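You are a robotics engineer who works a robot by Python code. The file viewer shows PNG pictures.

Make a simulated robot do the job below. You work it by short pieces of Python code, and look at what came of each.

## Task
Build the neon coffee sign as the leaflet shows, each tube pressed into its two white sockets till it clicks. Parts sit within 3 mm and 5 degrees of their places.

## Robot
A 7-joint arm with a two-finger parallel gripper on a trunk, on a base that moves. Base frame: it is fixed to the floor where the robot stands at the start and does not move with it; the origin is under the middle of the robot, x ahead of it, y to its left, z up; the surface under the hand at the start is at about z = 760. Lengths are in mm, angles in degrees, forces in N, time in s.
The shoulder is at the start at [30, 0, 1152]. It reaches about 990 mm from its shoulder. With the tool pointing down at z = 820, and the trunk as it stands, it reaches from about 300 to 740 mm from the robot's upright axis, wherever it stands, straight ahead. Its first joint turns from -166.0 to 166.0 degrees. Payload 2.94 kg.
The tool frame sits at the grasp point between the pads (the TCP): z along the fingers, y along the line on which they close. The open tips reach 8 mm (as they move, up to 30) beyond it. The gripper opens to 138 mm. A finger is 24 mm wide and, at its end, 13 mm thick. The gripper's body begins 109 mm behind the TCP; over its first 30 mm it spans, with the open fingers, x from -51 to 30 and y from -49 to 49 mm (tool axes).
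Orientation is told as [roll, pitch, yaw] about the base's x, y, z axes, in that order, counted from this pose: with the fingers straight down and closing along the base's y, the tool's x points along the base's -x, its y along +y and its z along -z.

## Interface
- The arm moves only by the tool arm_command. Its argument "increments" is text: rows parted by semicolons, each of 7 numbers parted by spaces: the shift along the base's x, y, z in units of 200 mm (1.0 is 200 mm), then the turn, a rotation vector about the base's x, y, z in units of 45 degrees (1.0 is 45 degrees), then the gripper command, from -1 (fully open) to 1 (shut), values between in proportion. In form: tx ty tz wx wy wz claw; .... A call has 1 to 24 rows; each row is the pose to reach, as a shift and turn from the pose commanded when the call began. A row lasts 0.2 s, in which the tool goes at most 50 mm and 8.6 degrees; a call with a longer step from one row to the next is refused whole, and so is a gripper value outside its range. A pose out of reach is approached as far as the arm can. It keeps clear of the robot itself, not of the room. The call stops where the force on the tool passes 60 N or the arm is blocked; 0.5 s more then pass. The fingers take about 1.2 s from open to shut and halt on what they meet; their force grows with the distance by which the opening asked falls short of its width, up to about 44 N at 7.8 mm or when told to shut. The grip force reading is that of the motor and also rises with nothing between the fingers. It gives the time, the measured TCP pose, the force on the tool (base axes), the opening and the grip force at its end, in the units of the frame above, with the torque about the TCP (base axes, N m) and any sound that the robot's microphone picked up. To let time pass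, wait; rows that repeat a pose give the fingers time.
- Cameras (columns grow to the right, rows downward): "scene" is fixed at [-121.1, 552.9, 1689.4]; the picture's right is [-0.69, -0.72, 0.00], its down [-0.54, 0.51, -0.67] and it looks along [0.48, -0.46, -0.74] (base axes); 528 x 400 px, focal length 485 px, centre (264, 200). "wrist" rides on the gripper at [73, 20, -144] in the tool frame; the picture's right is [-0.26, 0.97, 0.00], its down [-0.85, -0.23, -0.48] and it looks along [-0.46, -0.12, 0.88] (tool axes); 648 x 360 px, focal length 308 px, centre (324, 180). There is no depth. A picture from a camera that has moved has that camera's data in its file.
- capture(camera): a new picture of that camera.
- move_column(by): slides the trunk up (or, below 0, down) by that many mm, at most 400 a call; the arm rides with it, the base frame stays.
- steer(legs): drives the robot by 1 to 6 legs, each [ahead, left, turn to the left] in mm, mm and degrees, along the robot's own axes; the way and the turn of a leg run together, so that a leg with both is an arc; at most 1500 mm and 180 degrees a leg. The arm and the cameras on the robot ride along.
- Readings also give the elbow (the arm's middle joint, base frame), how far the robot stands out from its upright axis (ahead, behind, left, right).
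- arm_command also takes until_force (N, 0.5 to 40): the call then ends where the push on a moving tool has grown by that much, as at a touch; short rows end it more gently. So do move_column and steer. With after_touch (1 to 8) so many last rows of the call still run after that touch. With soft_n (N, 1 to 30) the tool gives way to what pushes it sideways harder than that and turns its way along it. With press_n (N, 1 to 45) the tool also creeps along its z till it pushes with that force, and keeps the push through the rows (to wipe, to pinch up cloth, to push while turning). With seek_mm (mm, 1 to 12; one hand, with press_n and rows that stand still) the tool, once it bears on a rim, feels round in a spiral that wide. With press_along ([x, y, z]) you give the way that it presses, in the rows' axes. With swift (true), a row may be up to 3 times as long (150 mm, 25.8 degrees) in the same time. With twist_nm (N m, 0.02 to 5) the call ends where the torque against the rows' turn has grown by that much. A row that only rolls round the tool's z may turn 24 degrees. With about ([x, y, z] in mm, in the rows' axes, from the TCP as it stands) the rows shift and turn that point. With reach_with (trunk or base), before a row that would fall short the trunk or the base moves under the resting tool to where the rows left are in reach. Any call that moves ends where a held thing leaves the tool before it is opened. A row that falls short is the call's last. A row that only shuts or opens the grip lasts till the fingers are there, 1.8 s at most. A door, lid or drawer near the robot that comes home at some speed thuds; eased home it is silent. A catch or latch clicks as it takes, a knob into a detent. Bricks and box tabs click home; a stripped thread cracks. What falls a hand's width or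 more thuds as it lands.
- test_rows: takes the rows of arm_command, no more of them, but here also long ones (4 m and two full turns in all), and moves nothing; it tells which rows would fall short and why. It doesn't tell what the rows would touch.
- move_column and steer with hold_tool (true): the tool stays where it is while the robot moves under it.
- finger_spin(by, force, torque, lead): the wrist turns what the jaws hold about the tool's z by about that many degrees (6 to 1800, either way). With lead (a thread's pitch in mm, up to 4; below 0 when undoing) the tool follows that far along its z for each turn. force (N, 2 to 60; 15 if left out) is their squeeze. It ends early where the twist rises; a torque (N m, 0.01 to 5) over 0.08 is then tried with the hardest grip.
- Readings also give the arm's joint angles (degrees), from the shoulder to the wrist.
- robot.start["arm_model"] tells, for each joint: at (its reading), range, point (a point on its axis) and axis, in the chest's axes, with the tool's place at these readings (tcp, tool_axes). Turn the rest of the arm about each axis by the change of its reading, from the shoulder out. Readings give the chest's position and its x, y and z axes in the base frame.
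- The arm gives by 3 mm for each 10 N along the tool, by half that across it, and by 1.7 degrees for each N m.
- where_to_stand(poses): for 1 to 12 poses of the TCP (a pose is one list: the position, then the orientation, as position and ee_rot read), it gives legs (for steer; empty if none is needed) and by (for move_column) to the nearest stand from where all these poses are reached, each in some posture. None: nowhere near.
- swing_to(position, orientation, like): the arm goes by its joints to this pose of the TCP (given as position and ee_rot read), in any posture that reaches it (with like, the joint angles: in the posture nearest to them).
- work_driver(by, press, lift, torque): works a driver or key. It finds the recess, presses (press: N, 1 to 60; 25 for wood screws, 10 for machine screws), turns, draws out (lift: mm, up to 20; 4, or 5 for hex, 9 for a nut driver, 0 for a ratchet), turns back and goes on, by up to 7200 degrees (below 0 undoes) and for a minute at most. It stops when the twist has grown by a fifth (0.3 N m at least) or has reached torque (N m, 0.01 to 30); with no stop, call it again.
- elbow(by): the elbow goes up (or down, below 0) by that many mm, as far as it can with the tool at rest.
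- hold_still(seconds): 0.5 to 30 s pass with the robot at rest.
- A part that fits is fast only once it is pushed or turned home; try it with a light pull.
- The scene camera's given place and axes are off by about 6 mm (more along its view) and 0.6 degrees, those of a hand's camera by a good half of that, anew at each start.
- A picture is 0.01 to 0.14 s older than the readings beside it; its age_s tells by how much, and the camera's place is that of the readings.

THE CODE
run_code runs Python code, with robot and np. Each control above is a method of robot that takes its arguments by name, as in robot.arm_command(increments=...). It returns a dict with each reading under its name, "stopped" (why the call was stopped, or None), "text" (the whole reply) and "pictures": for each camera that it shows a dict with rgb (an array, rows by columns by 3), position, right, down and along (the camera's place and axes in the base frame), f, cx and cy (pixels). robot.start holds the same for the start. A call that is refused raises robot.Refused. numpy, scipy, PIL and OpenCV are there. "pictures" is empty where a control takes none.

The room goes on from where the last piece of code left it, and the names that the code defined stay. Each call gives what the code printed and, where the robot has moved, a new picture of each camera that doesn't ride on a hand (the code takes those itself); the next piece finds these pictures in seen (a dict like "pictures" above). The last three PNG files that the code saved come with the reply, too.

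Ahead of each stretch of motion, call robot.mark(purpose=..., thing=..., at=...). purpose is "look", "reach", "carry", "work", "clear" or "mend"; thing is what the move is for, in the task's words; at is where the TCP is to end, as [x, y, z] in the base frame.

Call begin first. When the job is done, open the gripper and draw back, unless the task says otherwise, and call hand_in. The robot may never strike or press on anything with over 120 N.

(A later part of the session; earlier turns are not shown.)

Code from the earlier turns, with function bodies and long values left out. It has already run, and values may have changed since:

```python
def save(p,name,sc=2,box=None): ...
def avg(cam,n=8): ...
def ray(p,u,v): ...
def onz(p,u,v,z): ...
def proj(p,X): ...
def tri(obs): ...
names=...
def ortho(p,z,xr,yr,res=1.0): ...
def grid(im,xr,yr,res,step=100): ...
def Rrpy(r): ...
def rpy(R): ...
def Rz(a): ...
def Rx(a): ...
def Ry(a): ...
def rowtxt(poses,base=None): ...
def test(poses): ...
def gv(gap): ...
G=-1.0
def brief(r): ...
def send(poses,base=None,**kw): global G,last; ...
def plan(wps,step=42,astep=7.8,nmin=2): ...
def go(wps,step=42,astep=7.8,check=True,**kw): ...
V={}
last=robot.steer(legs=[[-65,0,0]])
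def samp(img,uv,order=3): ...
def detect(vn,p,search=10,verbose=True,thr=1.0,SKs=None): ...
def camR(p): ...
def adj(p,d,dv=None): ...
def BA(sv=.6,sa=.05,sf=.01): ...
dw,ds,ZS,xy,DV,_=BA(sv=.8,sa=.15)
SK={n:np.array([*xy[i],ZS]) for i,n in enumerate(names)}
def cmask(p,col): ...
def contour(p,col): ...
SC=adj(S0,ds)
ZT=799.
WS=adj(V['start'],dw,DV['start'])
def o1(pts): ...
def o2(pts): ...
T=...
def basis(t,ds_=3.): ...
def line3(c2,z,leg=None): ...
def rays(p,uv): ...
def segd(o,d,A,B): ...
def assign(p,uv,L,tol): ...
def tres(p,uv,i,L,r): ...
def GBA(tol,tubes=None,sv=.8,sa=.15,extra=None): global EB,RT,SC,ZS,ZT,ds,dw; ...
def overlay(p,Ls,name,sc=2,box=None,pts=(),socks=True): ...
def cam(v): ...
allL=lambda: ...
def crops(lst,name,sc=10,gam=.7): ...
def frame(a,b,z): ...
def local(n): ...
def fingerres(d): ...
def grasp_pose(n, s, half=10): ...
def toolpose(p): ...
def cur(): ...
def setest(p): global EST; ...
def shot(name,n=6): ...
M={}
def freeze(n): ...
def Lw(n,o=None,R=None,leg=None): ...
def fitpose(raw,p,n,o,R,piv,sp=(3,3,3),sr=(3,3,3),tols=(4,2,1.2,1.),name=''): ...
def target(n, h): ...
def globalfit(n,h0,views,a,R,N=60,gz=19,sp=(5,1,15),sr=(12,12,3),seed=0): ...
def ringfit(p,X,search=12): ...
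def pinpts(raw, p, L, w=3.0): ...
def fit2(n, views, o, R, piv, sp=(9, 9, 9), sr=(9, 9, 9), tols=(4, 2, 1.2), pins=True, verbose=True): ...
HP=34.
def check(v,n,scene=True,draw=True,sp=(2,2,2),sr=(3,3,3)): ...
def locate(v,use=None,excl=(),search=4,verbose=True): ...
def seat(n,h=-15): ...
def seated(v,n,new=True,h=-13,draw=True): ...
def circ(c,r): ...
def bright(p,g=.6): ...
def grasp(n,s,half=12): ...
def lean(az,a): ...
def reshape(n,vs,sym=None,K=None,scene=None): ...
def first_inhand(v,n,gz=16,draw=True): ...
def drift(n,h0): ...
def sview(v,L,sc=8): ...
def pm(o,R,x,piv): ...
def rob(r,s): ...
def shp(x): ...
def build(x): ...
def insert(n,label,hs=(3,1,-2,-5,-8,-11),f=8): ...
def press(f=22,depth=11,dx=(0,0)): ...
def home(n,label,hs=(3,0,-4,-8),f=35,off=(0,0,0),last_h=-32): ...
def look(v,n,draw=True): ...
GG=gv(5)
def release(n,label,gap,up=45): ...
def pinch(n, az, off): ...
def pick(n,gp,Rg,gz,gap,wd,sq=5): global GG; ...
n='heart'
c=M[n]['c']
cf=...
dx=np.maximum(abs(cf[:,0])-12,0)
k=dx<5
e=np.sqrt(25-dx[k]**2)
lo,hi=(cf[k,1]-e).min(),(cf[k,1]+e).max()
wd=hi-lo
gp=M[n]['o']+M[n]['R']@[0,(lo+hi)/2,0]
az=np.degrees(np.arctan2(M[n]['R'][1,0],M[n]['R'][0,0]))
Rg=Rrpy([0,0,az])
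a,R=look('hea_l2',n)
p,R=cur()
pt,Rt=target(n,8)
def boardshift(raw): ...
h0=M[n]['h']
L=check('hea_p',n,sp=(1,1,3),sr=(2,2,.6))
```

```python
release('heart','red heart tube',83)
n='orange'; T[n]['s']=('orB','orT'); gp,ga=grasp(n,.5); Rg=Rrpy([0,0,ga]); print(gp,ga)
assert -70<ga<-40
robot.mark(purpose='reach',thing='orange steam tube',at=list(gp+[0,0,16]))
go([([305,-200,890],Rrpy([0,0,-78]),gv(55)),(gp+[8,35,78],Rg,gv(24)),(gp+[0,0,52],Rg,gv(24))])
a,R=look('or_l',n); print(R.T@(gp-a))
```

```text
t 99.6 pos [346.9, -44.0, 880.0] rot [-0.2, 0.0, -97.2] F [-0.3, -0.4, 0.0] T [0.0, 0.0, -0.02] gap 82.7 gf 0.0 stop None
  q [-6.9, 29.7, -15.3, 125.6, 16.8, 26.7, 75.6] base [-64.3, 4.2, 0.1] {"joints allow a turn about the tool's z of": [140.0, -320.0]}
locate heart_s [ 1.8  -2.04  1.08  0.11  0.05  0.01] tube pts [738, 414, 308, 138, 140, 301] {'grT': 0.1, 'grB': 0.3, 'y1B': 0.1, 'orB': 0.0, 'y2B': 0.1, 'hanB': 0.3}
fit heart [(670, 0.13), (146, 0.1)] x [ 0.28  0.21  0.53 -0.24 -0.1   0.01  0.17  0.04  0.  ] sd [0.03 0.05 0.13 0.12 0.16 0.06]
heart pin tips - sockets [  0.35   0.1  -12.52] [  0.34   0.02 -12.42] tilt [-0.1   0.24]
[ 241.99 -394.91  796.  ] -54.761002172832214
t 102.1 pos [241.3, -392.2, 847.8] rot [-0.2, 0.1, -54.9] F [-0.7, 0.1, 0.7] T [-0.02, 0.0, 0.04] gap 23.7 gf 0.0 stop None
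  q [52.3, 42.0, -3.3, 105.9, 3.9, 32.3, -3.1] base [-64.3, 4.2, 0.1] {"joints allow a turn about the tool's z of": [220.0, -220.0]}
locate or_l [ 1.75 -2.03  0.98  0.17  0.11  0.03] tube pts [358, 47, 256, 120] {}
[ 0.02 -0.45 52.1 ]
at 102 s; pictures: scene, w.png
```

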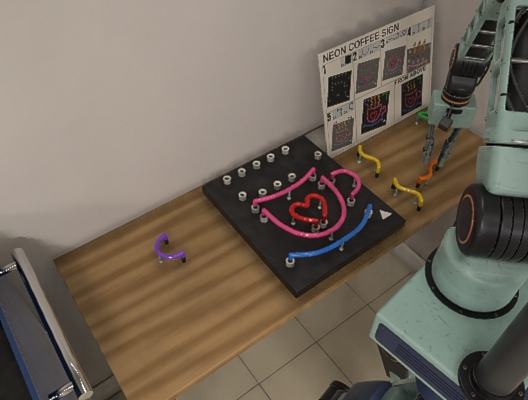

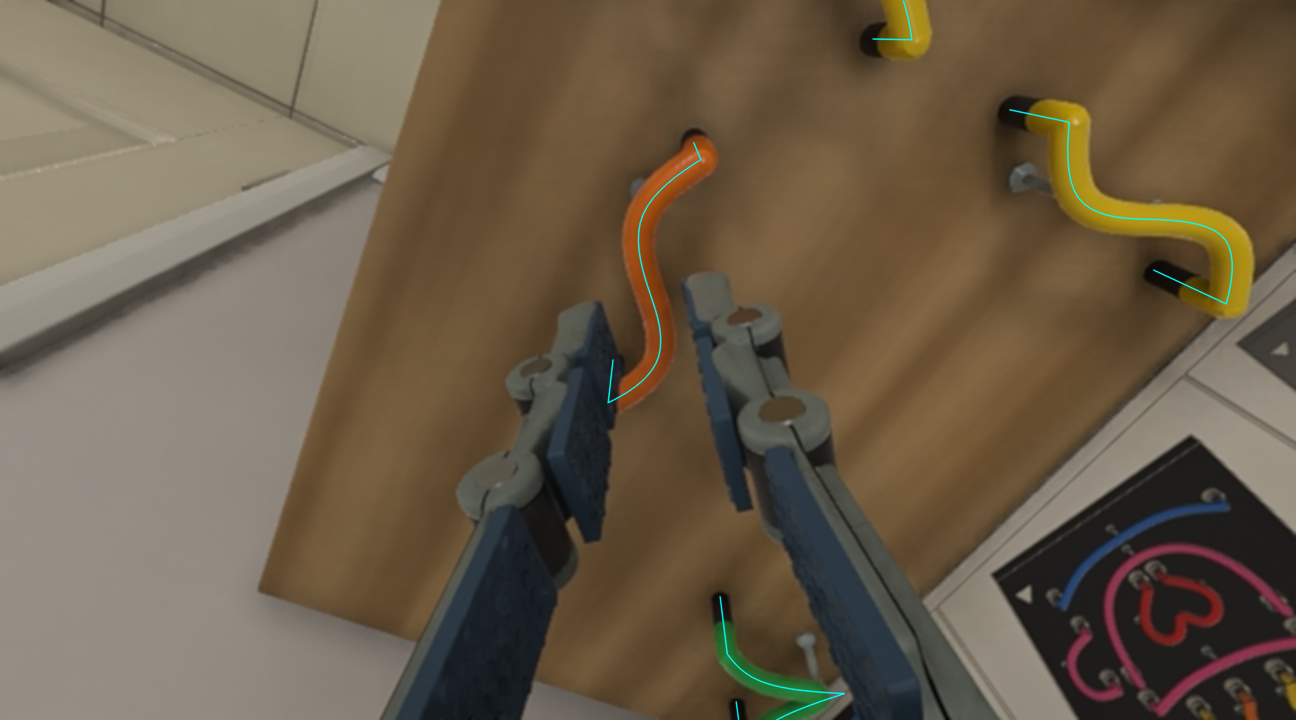

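```python
reshape('orange',['start','back','han_l','handle_g','hea_l2','heart_g','or_l'],sym='p'); setest(locate('or_l',verbose=False))
gp,ga=grasp(n,.5); Rg=Rrpy([0,0,ga])
pick(n,gp,Rg,16,24,10.2,sq=5.2); h0=M[n]['h']
p,R=cur(); pt,Rt=target(n,7); print(pt,rpy(Rt)); assert 15<rpy(Rt)[2]<40
robot.mark(purpose='carry',thing='orange steam tube',at=list(target(n,-12)[0]))
go([(p+[3,5,48],R,GG),([310,-275,902],Rz(25)@R,GG),([450,-115,903],Rz(68)@R,GG),(pt+[-6,-3,34],Rt,GG),(pt,Rt,GG)],step=40)
L=check('or_h',n,sp=(.7,.7,.7),sr=(.6,.6,.6)); drift(n,h0); sview('or_h',L)
```

```text
orange [(67, 0.1), (102, 0.1), (99, 0.09), (198, 0.13), (257, 0.12), (184, 0.12), (152, 0.1), (255, 0.11)] [ 241.99 -394.93  796.  ] -89.18 L 91.9 91.79 shifts [-0.01  0.   -0.   -0.13]
t 103.2 pos [241.3, -394.0, 812.1] rot [-0.2, -0.4, -54.4] F [-1.5, 0.0, -0.7] T [-0.02, 0.0, -0.03] gap 23.7 gf 0.1 stop None
  q [52.7, 46.5, -2.8, 105.4, 4.2, 27.8, -3.9] base [-64.3, 4.2, 0.1] {"joints allow a turn about the tool's z of": [220.0, -220.0]}
t 104.4 pos [241.4, -394.0, 812.2] rot [-0.2, -0.4, -54.4] F [0.8, -0.6, 0.1] T [-0.01, 0.0, -0.05] gap 9.7 gf 28.2 stop None
  q [52.7, 46.5, -2.8, 105.4, 4.2, 27.8, -3.9] base [-64.3, 4.2, 0.1] {'mean force': [-0.15, -0.08, 0.02], "joints allow a turn about the tool's z of": [220.0, -220.0]}
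locate orange_g [ 1.65 -1.79 -0.1  -0.17  0.04  0.05] tube pts [273, 56, 27] {}
fit orange [(174, 0.11), (30, 0.14)] x [-0.3   0.38  0.36  0.63 -0.52  0.38 -0.37 -0.17  0.  ] sd [0.08 0.16 0.49 0.65 0.66 0.22]
in hand at [-1.42  0.11 15.75] tilt [-0.52 -0.63]
[524.78 -68.42 861.2 ] [-0.88 -0.57 27.01]
t 107.9 pos [522.9, -67.2, 863.6] rot [-0.8, -0.9, 26.9] F [-0.2, 1.0, 0.1] T [0.0, 0.0, -0.01] gap 9.7 gf 28.3 stop None
  q [16.7, 49.5, 14.3, 88.2, -16.1, 43.2, -22.6] base [-64.3, 4.2, 0.1] {"joints allow a turn about the tool's z of": [240.0, -180.0]}
locate or_h [ 0.64 -1.11 -0.21  0.05  0.19  0.02] tube pts [74, 234] {'purT': 0.1, 'y2T': 0.2, 'grT': 0.1, 'grB': 0.0, 'purB': 0.1, 'y1B': 0.1, 'y2B': 0.1}
fit orange [(157, 0.16), (32, 0.1)] x [ 0.22  0.16 -0.53 -2.14  0.1   0.05 -0.03 -0.04  0.  ] sd [0.1  0.09 0.35 0.67 0.37 0.19]
pin tips - sockets [-0.26 -2.11  7.38] [-0.12 -1.84  7.52] tilt [0.15 1.9 ] tool [524.47 -69.51 862.13] [-0.63 -0.63 27.14]
drift [-0.27  0.06  0.49] [ 1.86  1.06 -0.09]
at 108 s; pictures: scene, w0.png, w.png, s.png
```

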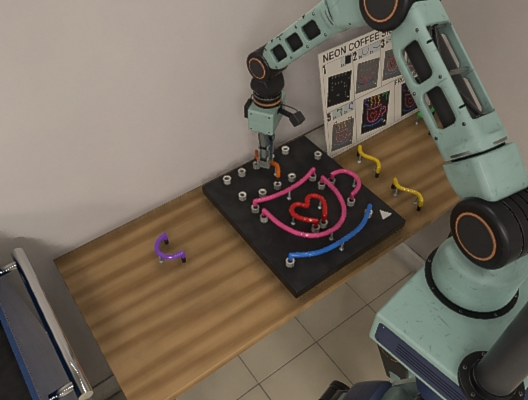

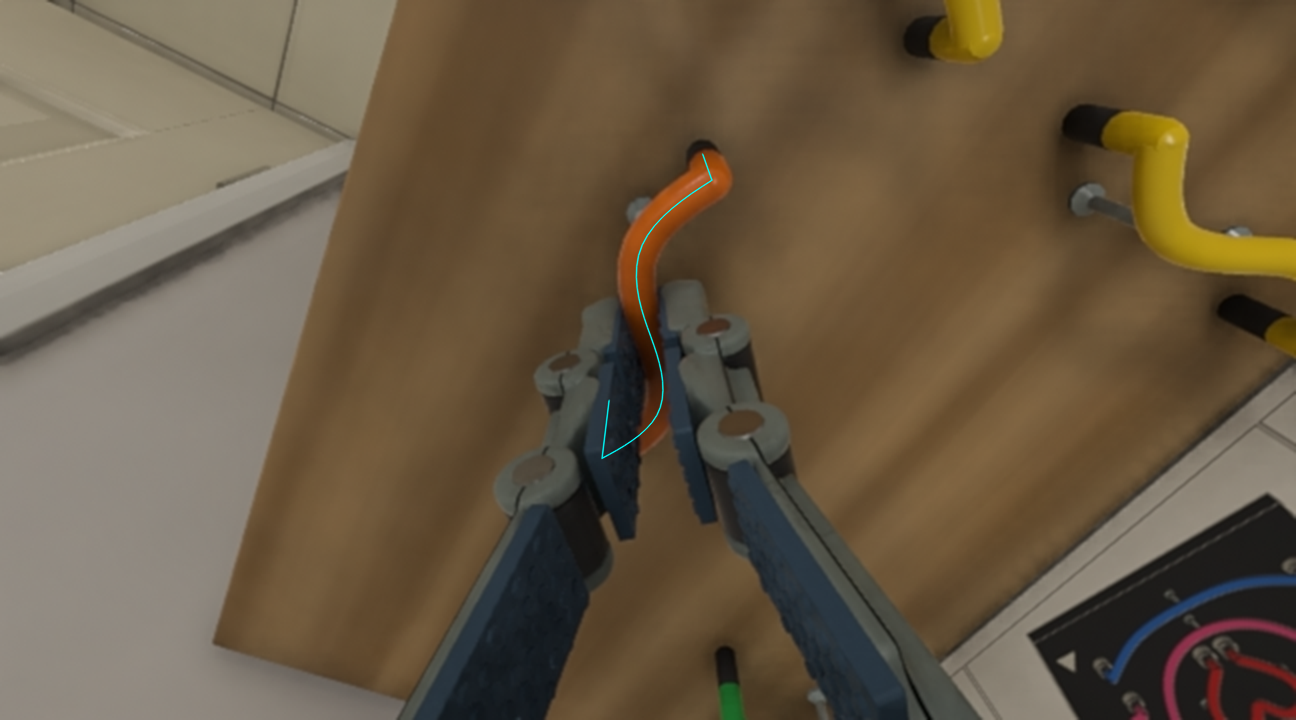

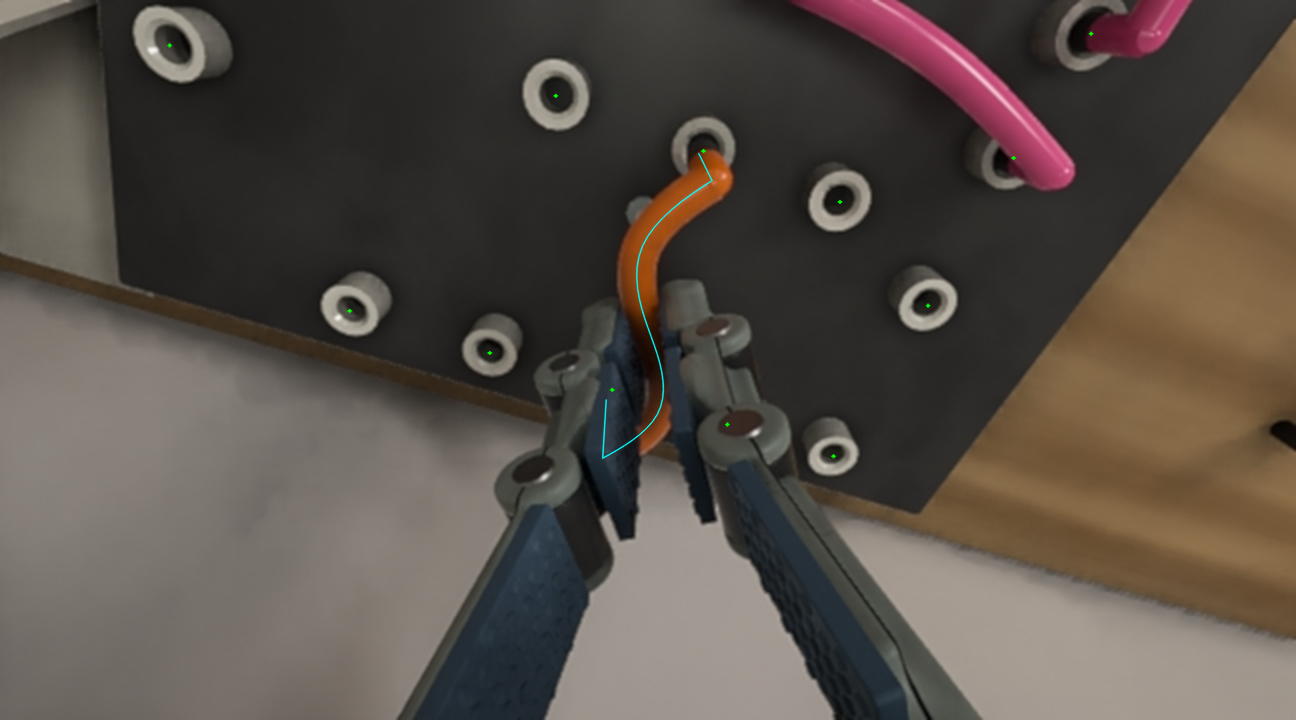

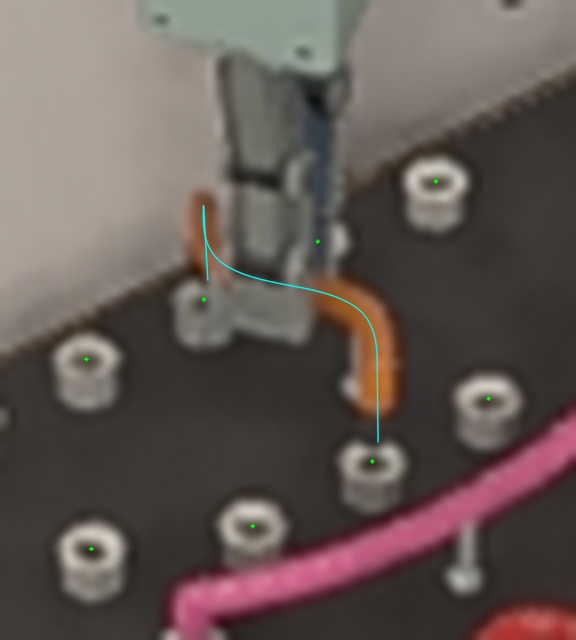

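```python
def level_inhand(n):
    v=n+'_g'; p=cam(v); a,R=toolpose(p)
    o,Rw=fit2(n,[(V[v],p,2),(V[v]['scene'],SC,2)],M[n]['o'],M[n]['R'],a+R[:,2]*M[n]['gz'],sp=(2,2,.1),sr=(.02,.02,2))
    M[n]['h']=(R.T@(o-a),R.T@Rw)
def pins(n):
    a,R=cur(); oh,Rh=M[n]['h']; L=Lw(n,a+R@oh,R@Rh,HP); print('pins by grip pose',L[0]-SK[T[n]['s'][0]],L[-1]-SK[T[n]['s'][1]])
level_inhand(n); pins(n); h0=M[n]['h']
r=home(n,'orange steam tube into its sockets',hs=(4,0,-4,-8),f=26,last_h=-21)
L=check('or_p',n,sp=(1,1,3),sr=(1,1,.6)); drift(n,h0)
```

```text
fit orange [(173, 0.13), (31, 0.12)] x [-0.31  0.26  0.02  0.   -0.    0.18 -0.32 -0.16  0.  ] sd [0.08 0.06 0.1  0.02 0.02 0.14]
pins by grip pose [ 0.05 -1.2   7.15] [ 0.13 -1.33  8.  ]
t 109.9 pos [523.8, -67.7, 841.9] rot [-0.5, -0.8, 27.0] F [-1.5, -0.5, 16.7] T [-0.04, 0.19, -0.03] gap 9.7 gf 28.0 stop None
  q [16.2, 52.1, 13.8, 87.2, -16.4, 41.8, -22.4] base [-64.3, 4.2, 0.1] {"joints allow a turn about the tool's z of": [240.0, -180.0], 'heard': 'snap'}
locate or_p [ 0.17 -2.41  0.85 -0.02  0.17  0.09] tube pts [86, 257] {'purT': 0.1, 'y2T': 0.1, 'grT': 0.1, 'grB': 0.0, 'purB': 0.2, 'y1B': 0.1, 'y2B': 0.1}
fit orange [(145, 0.18), (20, 0.14)] x [ 0.19  0.44 -0.3   0.73  1.8   0.87 -0.    0.06  0.  ] sd [0.17 0.13 0.44 0.73 0.73 0.31]
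pin tips - sockets [ -1.06  -0.2  -11.85] [ -0.85   0.94 -14.19] tilt [ 1.41 -0.51] tool [524.38 -68.85 841.79] [-0.46 -0.61 27.06]
drift [-0.37  0.29  0.27] [-1.48  1.26 -0.86]
at 110 s; pictures: scene, w.png
```

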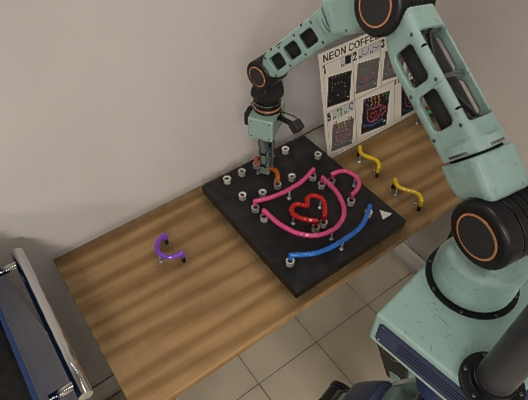

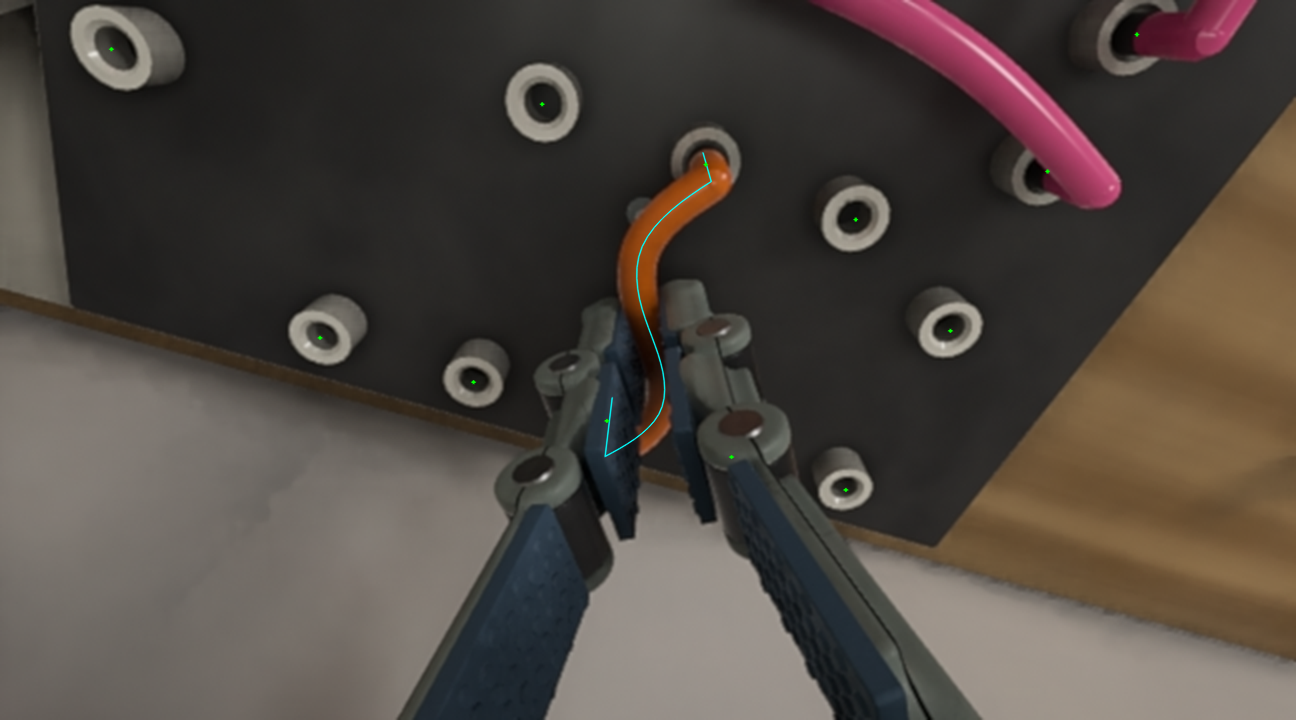

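```python
release('orange','orange steam tube',20)
n='yA'; gp,ga=grasp(n,.5); Rg=Rrpy([0,0,ga+180]); print(gp,rpy(Rg)); assert 10<rpy(Rg)[2]<40
robot.mark(purpose='reach',thing='first yellow steam tube',at=list(gp+[0,0,16]))
go([([400,-165,890],Rg,gv(24)),(gp+[25,18,78],Rg,gv(24)),(gp+[0,0,52],Rg,gv(24))])
a,R=look('yA_l',n); print(R.T@(gp-a))
reshape('yA',['start','back','A','han_l','han_c','han_h','heart_g','yA_l'],sym='p'); setest(locate('yA_l',verbose=False))
```

```text
t 111.6 pos [520.7, -66.0, 882.9] rot [-0.1, -0.7, 27.0] F [-0.4, 0.2, 0.1] T [0.01, 0.03, 0.0] gap 19.6 gf 0.2 stop None
  q [17.9, 47.5, 16.1, 88.1, -16.1, 46.0, -22.7] base [-64.3, 4.2, 0.1] {"joints allow a turn about the tool's z of": [240.0, -180.0]}
locate orange_s [-0.05 -1.54 -0.36  0.03  0.09 -0.01] tube pts [71, 234, 26] {'y2T': 0.1, 'grT': 0.1, 'grB': 0.0, 'purB': 0.1, 'y1B': 0.1, 'y2B': 0.1}
fit orange [(186, 0.07), (44, 0.11)] x [ 0.07  0.06  0.1  -2.2   0.73  0.63  0.13  0.02  0.  ] sd [0.11 0.05 0.28 0.76 0.51 0.16]
orange pin tips - sockets [ -0.47  -1.73 -12.51] [ -0.25  -0.76 -13.25] tilt [0.72 2.2 ]
[ 239.   -291.84  796.  ] [ 0.    0.   25.25]
t 114.1 pos [240.2, -290.4, 846.3] rot [-0.1, 0.0, 25.3] F [0.3, 1.2, 0.6] T [0.02, 0.02, 0.0] gap 22.8 gf 0.0 stop None
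  q [57.5, 35.5, 12.5, 122.6, -18.3, 23.4, -55.7] base [-64.3, 4.2, 0.1] {"joints allow a turn about the tool's z of": [300.0, -160.0]}
locate yA_l [ 0.39 -1.82 -0.1   0.19 -0.12 -0.01] tube pts [326, 246, 261, 200, 324] {'sauR': 0.4}
[ 2.08  1.5  49.44]
yA [(58, 0.08), (140, 0.14), (135, 0.1), (117, 0.07), (103, 0.2), (243, 0.09), (225, 0.11), (120, 0.08), (262, 0.11)] [ 239.13 -291.69  796.  ] 170.48 L 91.81 91.88 shifts [-0.07  0.04  0.07 -0.08]
at 114 s; pictures: scene, w.png
```

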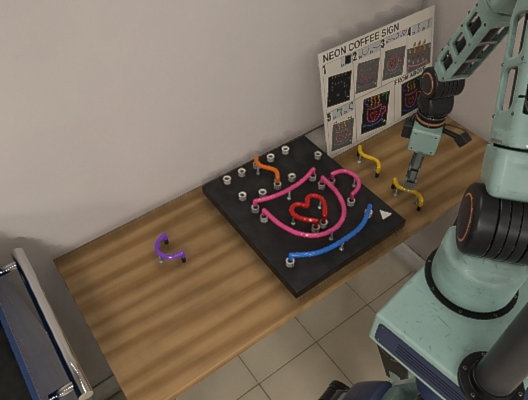

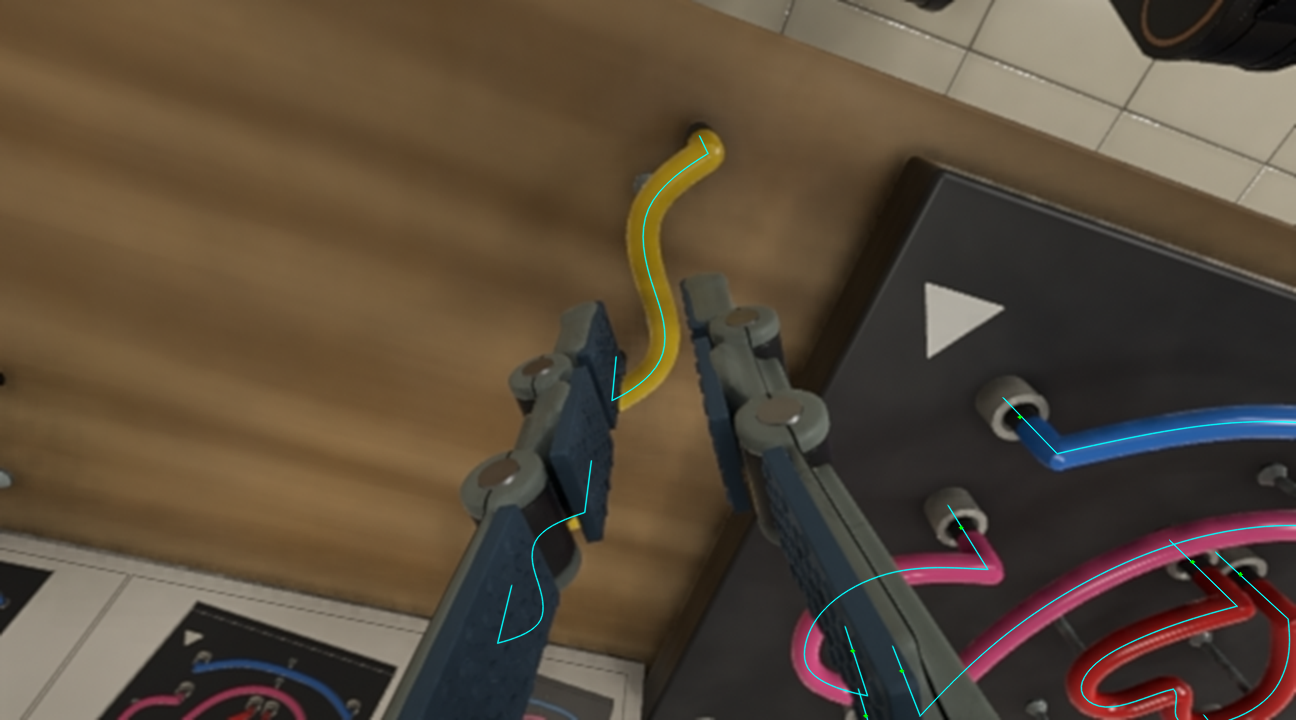

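```python
M['orange'].update(dict(zip('oR',seat('orange',-12.7))))
gp,ga=grasp(n,.5); Rg=Rrpy([0,0,ga+180])
pick(n,gp,Rg,16,24,10.2,sq=5.2); level_inhand(n); h0=M[n]['h']
p,R=cur(); pt,Rt=target(n,7); print(pt,rpy(Rt)); assert 15<rpy(Rt)[2]<40
robot.mark(purpose='carry',thing='first yellow steam tube',at=list(target(n,-12)[0]))
go([(p+[2,2,48],R,GG),(p+[35,35,90],R,GG),([470,-80,903],Rt,GG),(pt+[-3,-3,34],Rt,GG),(pt,Rt,GG)],step=40)
L=check('yA_h',n,sp=(.5,.5,.5),sr=(.3,.3,.4)); drift(n,h0); sview('yA_h',L); h1=M[n]['h']; M[n]['h']=h0; pins(n)
```

```text
t 115.2 pos [235.8, -290.9, 812.1] rot [-0.1, 0.1, 25.3] F [1.0, 1.2, 0.5] T [0.01, -0.01, 0.03] gap 22.8 gf 0.0 stop None
  q [55.4, 40.3, 9.7, 122.3, -20.0, 18.8, -54.2] base [-64.3, 4.2, 0.1] {"joints allow a turn about the tool's z of": [300.0, -160.0]}
t 116.3 pos [235.9, -290.9, 812.0] rot [-0.1, 0.1, 25.3] F [0.6, -0.3, -0.3] T [0.01, 0.02, -0.02] gap 9.5 gf 28.5 stop None
  q [55.4, 40.3, 9.7, 122.3, -20.0, 18.8, -54.2] base [-64.3, 4.2, 0.1] {'mean force': [-0.07, 0.14, -0.01], "joints allow a turn about the tool's z of": [300.0, -160.0]}
locate yA_g [ 0.25 -1.96  0.05  0.12 -0.03  0.02] tube pts [208, 141, 136, 16] {'sauR': 0.1}
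fit yA [(186, 0.17), (46, 0.22), (1, 1.17)] x [ 0.2  -1.36 -0.8   1.76  0.06  0.88 -0.05 -0.21  0.05] sd [0.16 0.07 0.4  0.66 0.42 0.16]
in hand at [ 0.93 -0.64 17.03] tilt [ 0.08 -1.76]
fit yA [(187, 0.16), (43, 0.35)] x [-0.07 -1.44 -0.02  0.    0.    0.72 -0.09 -0.31  0.  ] sd [0.07 0.05 0.1  0.02 0.02 0.09]
[527.65 -23.26 861.73] [-0.14  0.05 26.78]
t 119.6 pos [528.0, -18.0, 863.2] rot [-0.4, 0.2, 26.7] F [-0.2, -0.5, 0.5] T [0.01, -0.01, 0.0] gap 9.5 gf 28.7 stop None
  q [12.3, 50.6, 16.0, 86.3, -17.7, 45.7, -16.1] base [-64.3, 4.2, 0.1] {"joints allow a turn about the tool's z of": [240.0, -180.0]}
locate yA_h [ 1.07 -0.74 -0.28 -0.04  0.32  0.  ] tube pts [145, 67, 249] {'y2T': 0.1, 'grT': 0.1, 'purB': 0.0, 'y1B': 0.0, 'orB': 0.1, 'y2B': 0.1}
fit yA [(163, 0.15), (36, 0.1)] x [-0.24  0.12  0.63 -0.02  0.98  0.23 -0.04  0.05  0.  ] sd [0.09 0.09 0.32 0.27 0.43 0.19]
pin tips - sockets [0.74 4.61 6.87] [0.8  4.28 9.12] tilt [1.45 0.26] tool [529.65 -18.71 862.13] [-0.14  0.57 26.75]
drift [ 0.17  0.22 -0.6 ] [-0.42  0.89 -0.24]
pins by grip pose [1.56 4.32 7.05] [1.64 4.36 7.74]
at 120 s; pictures: scene, w0.png, w.png, s.png
```

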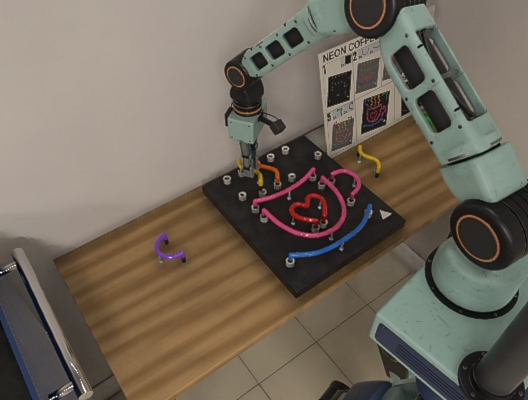

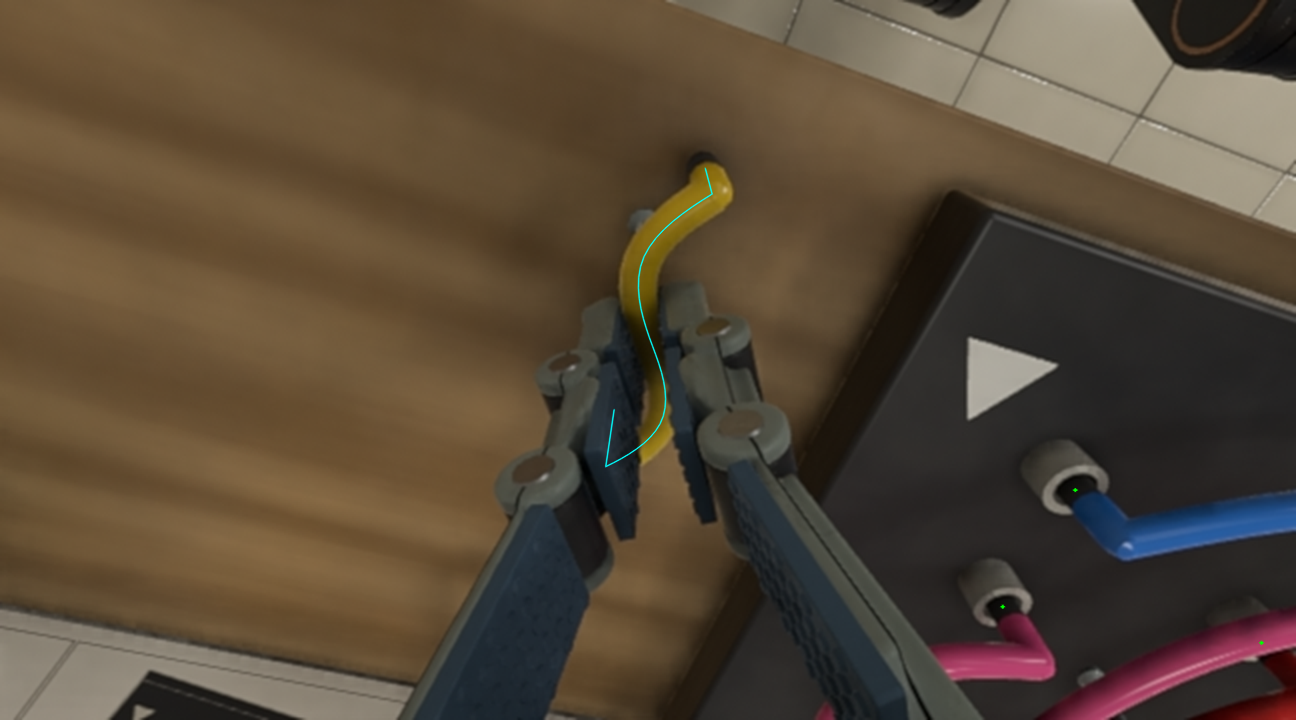

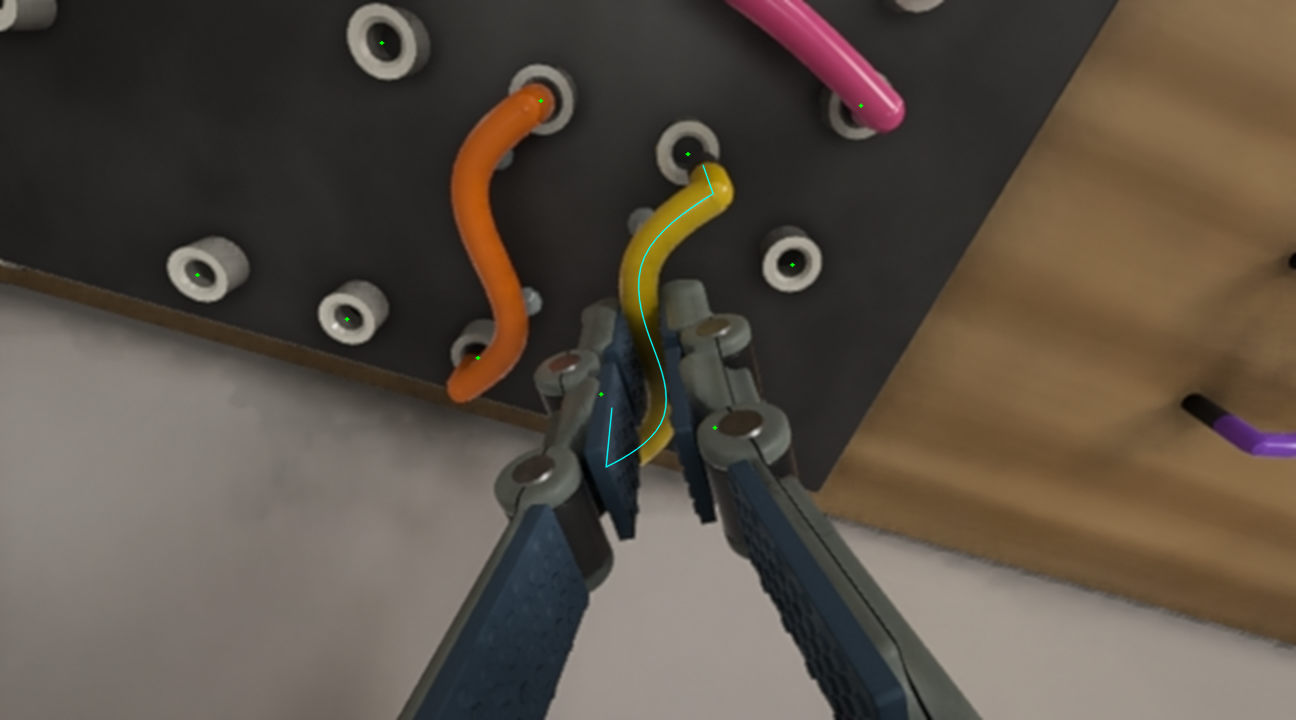

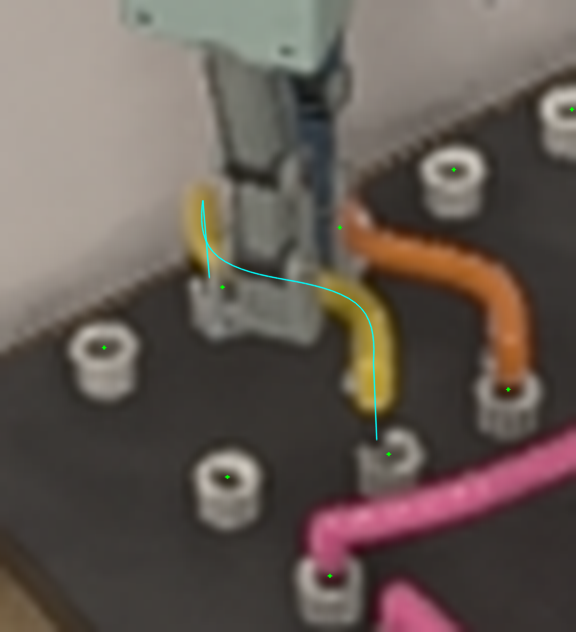

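```python
def pinerr(n):
    a,R=cur(); oh,Rh=M[n]['h']; L=Lw(n,a+R@oh,R@Rh,HP); e=np.array([L[0]-SK[T[n]['s'][0]],L[-1]-SK[T[n]['s'][1]]]); print('pin error',e.ravel()); return np.linalg.norm(e[:,:2],axis=1).max()
def align(n):
    if pinerr(n)>2.2:
        send([(*target(n,h),G) for h in (5,3)]); shot(n+'_a'); setest(locate(n+'_a',verbose=False)); assert pinerr(n)<2.5
        return (0,-4,-8)
    return (4,0,-4,-8)
hs=align(n)
r=home(n,'first yellow steam tube into its sockets',hs=hs,f=26,last_h=-21)
L=check('yA_p',n,sp=(1,1,3),sr=(.5,.5,.6)); drift(n,h0)
```

```text
pin error [1.56 4.32 7.05 1.64 4.36 7.74]
t 120.4 pos [525.6, -22.2, 858.9] rot [-0.2, -0.3, 26.7] F [0.8, -0.6, -0.6] T [0.02, 0.01, 0.02] gap 9.5 gf 28.1 stop None
  q [13.1, 50.5, 16.0, 87.3, -17.7, 44.4, -16.8] base [-64.3, 4.2, 0.1] {"joints allow a turn about the tool's z of": [240.0, -180.0]}
pin error [-0.27  0.11  3.92 -0.2   0.13  3.84]
t 122.2 pos [525.4, -23.1, 842.1] rot [-0.3, -0.2, 26.7] F [-2.6, 3.0, 16.5] T [0.05, 0.11, 0.02] gap 9.5 gf 28.1 stop None
  q [12.5, 52.7, 15.4, 86.5, -18.1, 43.0, -16.5] base [-64.3, 4.2, 0.1] {"joints allow a turn about the tool's z of": [240.0, -180.0], 'heard': 'snap'}
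locate yA_p [ 0.68 -0.63  0.19  0.05  0.15  0.09] tube pts [168, 21, 241] {'y2T': 0.1, 'grT': 0.1, 'purB': 0.0, 'orB': 0.0, 'y2B': 0.1}
fit yA [(174, 0.15), (34, 0.16)] x [0.06 0.07 0.43 0.73 0.43 0.11 0.02 0.04 0.  ] sd [0.12 0.09 0.36 0.58 0.55 0.22]
pin tips - sockets [ -0.19   0.59 -13.14] [ -0.15   0.3  -12.4 ] tilt [ 0.38 -0.69] tool [527.63 -23.29 841.53] [-0.2   0.02 26.84]
drift [-0.08  0.04 -0.42] [-0.85  0.05 -0.11]
at 122 s; pictures: scene, w.png
```

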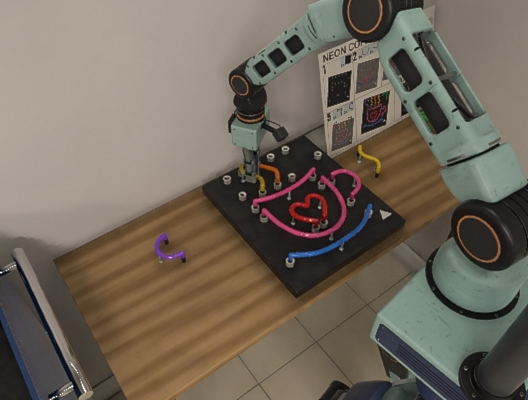

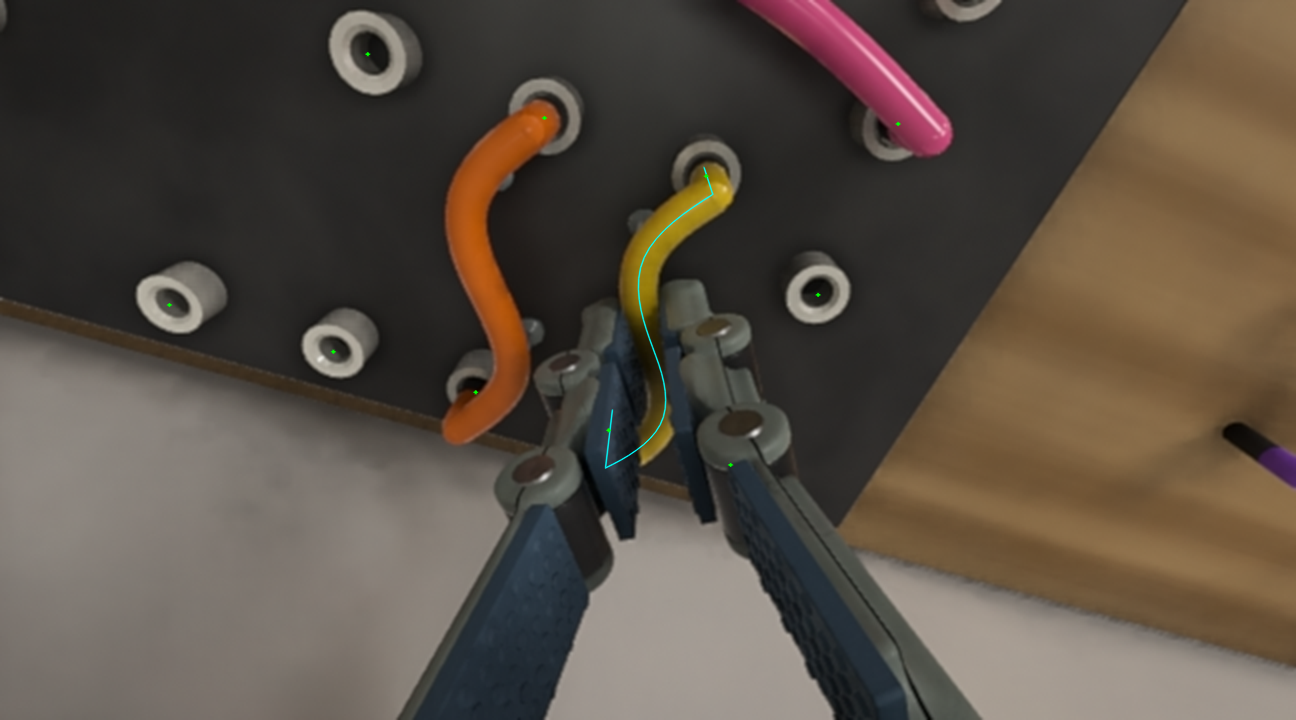

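```python
release('yA','first yellow steam tube',20); M['yA'].update(dict(zip('oR',seat('yA',-12.7))))
n='yB'; gp,ga=grasp(n,.5); Rg=Rrpy([0,0,ga+180]); print(gp,rpy(Rg)); assert 5<rpy(Rg)[2]<30
robot.mark(purpose='reach',thing='second yellow steam tube',at=list(gp+[0,0,16]))
go([([410,-160,888],Rrpy([0,0,20]),gv(24)),(gp+[0,35,80],Rg,gv(24)),(gp+[0,0,52],Rg,gv(24))])
a,R=look('yB_l',n); print(R.T@(gp-a))
reshape('yB',['start','back','A','han_l','handle_g','han_h','or_l','orange_g','yB_l'],sym='p'); setest(locate('yB_l',verbose=False))
```

```text
t 123.9 pos [525.5, -22.7, 881.8] rot [-0.3, -0.3, 26.7] F [-0.5, 0.2, 0.1] T [0.0, 0.02, -0.02] gap 19.8 gf 0.0 stop None
  q [13.4, 47.9, 16.4, 87.8, -16.9, 46.4, -17.3] base [-64.3, 4.2, 0.1] {"joints allow a turn about the tool's z of": [240.0, -180.0]}
locate yA_s [ 1.26 -0.99 -0.18  0.02  0.15 -0.04] tube pts [156, 99, 244] {'y2T': 0.1, 'grT': 0.1, 'purB': 0.0, 'orB': 0.1, 'y2B': 0.1}
fit yA [(235, 0.12), (63, 0.18)] x [ 0.04  0.06  0.1  -0.55  0.21  0.06  0.22 -0.01  0.  ] sd [0.1  0.04 0.24 1.11 0.39 0.12]
yA pin tips - sockets [ -0.11  -0.22 -13.01] [ -0.05  -0.32 -12.78] tilt [0.21 0.55]
[ 382.67 -316.68  796.  ] [ 0.    0.   15.85]
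t 126.4 pos [378.8, -316.3, 845.7] rot [0.1, 0.0, 15.8] F [0.7, -0.4, -0.3] T [0.0, 0.01, -0.02] gap 22.9 gf 0.0 stop None
  q [47.7, 47.1, 14.0, 96.7, -16.5, 38.3, -40.9] base [-64.3, 4.2, 0.1] {"joints allow a turn about the tool's z of": [270.0, -160.0]}
locate yB_l [ 0.41  0.79 -1.11  0.05  0.03  0.01] tube pts [154, 180, 263, 95, 428] {'y2T': 0.1, 'y2B': 0.2}
[-2.14 -0.31 50.07]
yB [(41, 0.06), (126, 0.09), (115, 0.08), (172, 0.08), (252, 0.09), (279, 0.09), (204, 0.09), (357, 0.1), (272, 0.11), (263, 0.09)] [ 382.7  -316.63  796.  ] 161.28 L 91.86 91.78 shifts [ 0.02  0.01  0.17 -0.1 ]
at 126 s; pictures: scene, w.png
```

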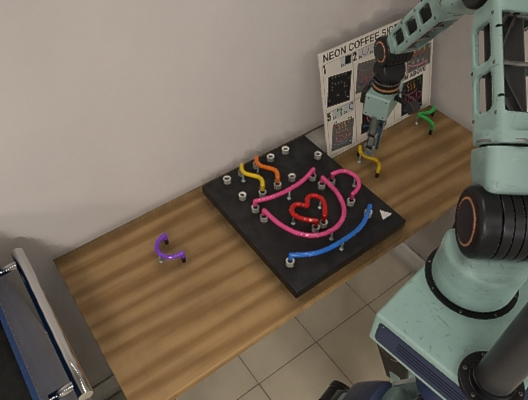

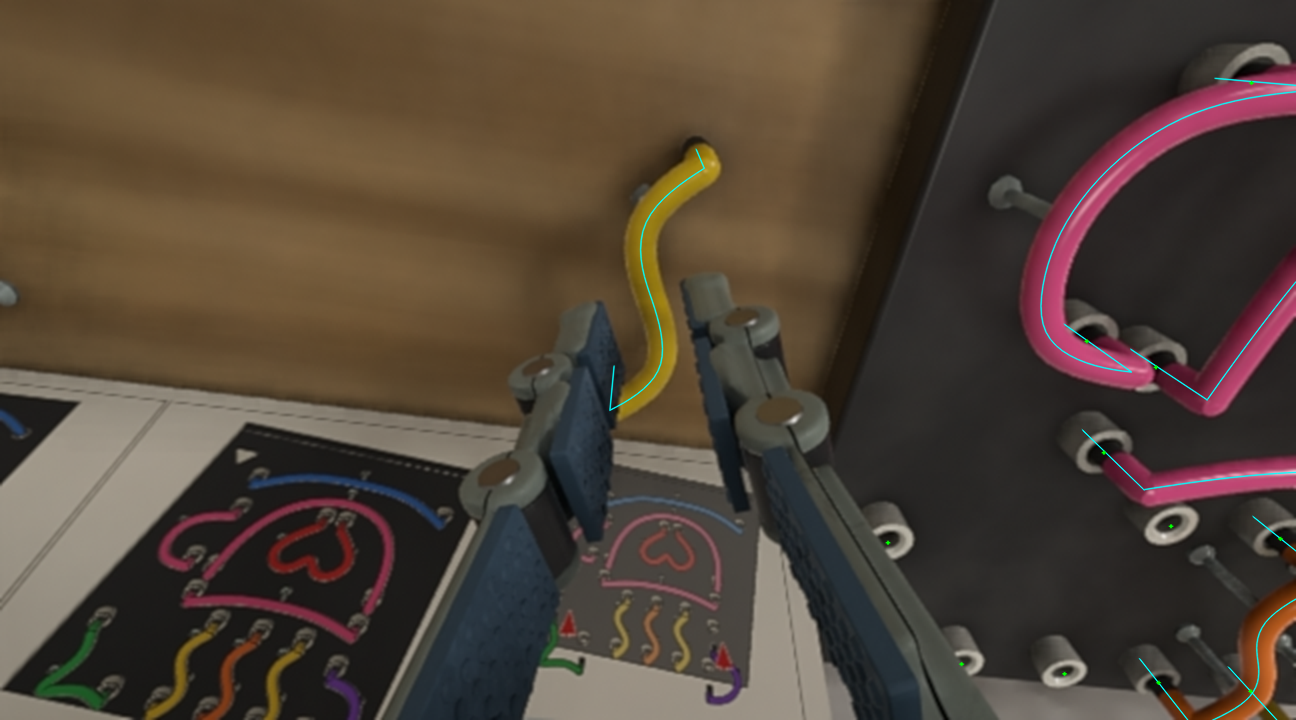

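```python
gp,ga=grasp(n,.5); Rg=Rrpy([0,0,ga+180])
pick(n,gp,Rg,16,24,10.2,sq=5.2); level_inhand(n); h0=M[n]['h']
p,R=cur(); pt,Rt=target(n,7); print(pt,rpy(Rt)); assert 15<rpy(Rt)[2]<40
robot.mark(purpose='carry',thing='second yellow steam tube',at=list(target(n,-12)[0]))
go([(p+[0,2,48],R,GG),(p+[3,45,90],R,GG),([420,-160,903],Rt,GG),(pt+[-6,-1,36],Rt,GG),(pt,Rt,GG)],step=38)
L=check('yB_h',n,sp=(.5,.5,.5),sr=(.3,.3,.4)); drift(n,h0); sview('yB_h',L); h1=M[n]['h']; M[n]['h']=h0; pins(n)
```

```text
t 127.4 pos [383.7, -315.9, 811.3] rot [0.0, 0.0, 15.8] F [-0.4, 0.2, 0.1] T [0.0, 0.01, 0.02] gap 22.9 gf 0.1 stop None
  q [46.3, 51.4, 12.7, 95.4, -17.3, 35.2, -40.0] base [-64.3, 4.2, 0.1] {"joints allow a turn about the tool's z of": [270.0, -160.0]}
t 128.8 pos [383.7, -316.0, 811.4] rot [0.0, 0.0, 15.8] F [-0.3, 1.2, -0.5] T [0.03, 0.0, -0.01] gap 10.3 gf 28.4 stop None
  q [46.3, 51.3, 12.7, 95.4, -17.3, 35.2, -40.0] base [-64.3, 4.2, 0.1] {'mean force': [0.33, -0.24, -0.12], "joints allow a turn about the tool's z of": [270.0, -160.0]}
locate yB_g [-0.24 -1.86  0.54 -0.22 -0.06 -0.06] tube pts [20, 97, 371] {'grB': 0.1, 'y2B': 0.1, 'rimR': 0.1}
fit yB [(182, 0.1), (41, 0.15)] x [ 0.3  -1.62  0.15 -0.39  0.16  1.58 -0.09 -0.22  0.  ] sd [0.1  0.07 0.3  0.55 0.49 0.16]
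in hand at [-1.36 -0.1  16.48] tilt [0.15 0.39]
fit yB [(182, 0.1), (41, 0.16)] x [ 0.35 -1.63  0.01 -0.   -0.    1.56 -0.08 -0.22  0.  ] sd [0.05 0.05 0.1  0.02 0.02 0.08]
[ 518.79 -115.12  862.08] [-0.22  0.08 25.83]
t 131.5 pos [518.6, -113.0, 861.4] rot [0.1, 0.1, 25.6] F [0.4, 0.1, 0.5] T [0.02, 0.01, -0.01] gap 10.3 gf 29.0 stop None
  q [22.2, 50.8, 15.8, 85.8, -17.1, 45.8, -25.6] base [-64.3, 4.2, 0.1] {"joints allow a turn about the tool's z of": [250.0, -170.0]}
locate yB_h [ 0.85 -1.26 -0.77 -0.    0.03 -0.01] tube pts [66, 358, 312, 159] {'purT': 0.1, 'y1T': 0.1, 'grT': 0.2, 'grB': 0.0, 'purB': 0.1, 'cupL': 0.1}
fit yB [(187, 0.1), (35, 0.09)] x [ 0.12  0.05  0.09 -1.94 -0.17 -0.06  0.08  0.01  0.  ] sd [0.07 0.07 0.24 0.58 0.33 0.14]
pin tips - sockets [ 1.63 -0.77  6.43] [ 1.58 -0.56  6.28] tilt [0.12 1.69] tool [ 520.43 -114.89  861.3 ] [ 0.13  0.23 25.77]
drift [-0.12 -0.02 -0.12] [1.82 0.69 0.07]
pins by grip pose [1.42 0.39 5.97] [1.35 0.51 6.48]
at 131 s; pictures: scene, w0.png, w.png, s.png
```

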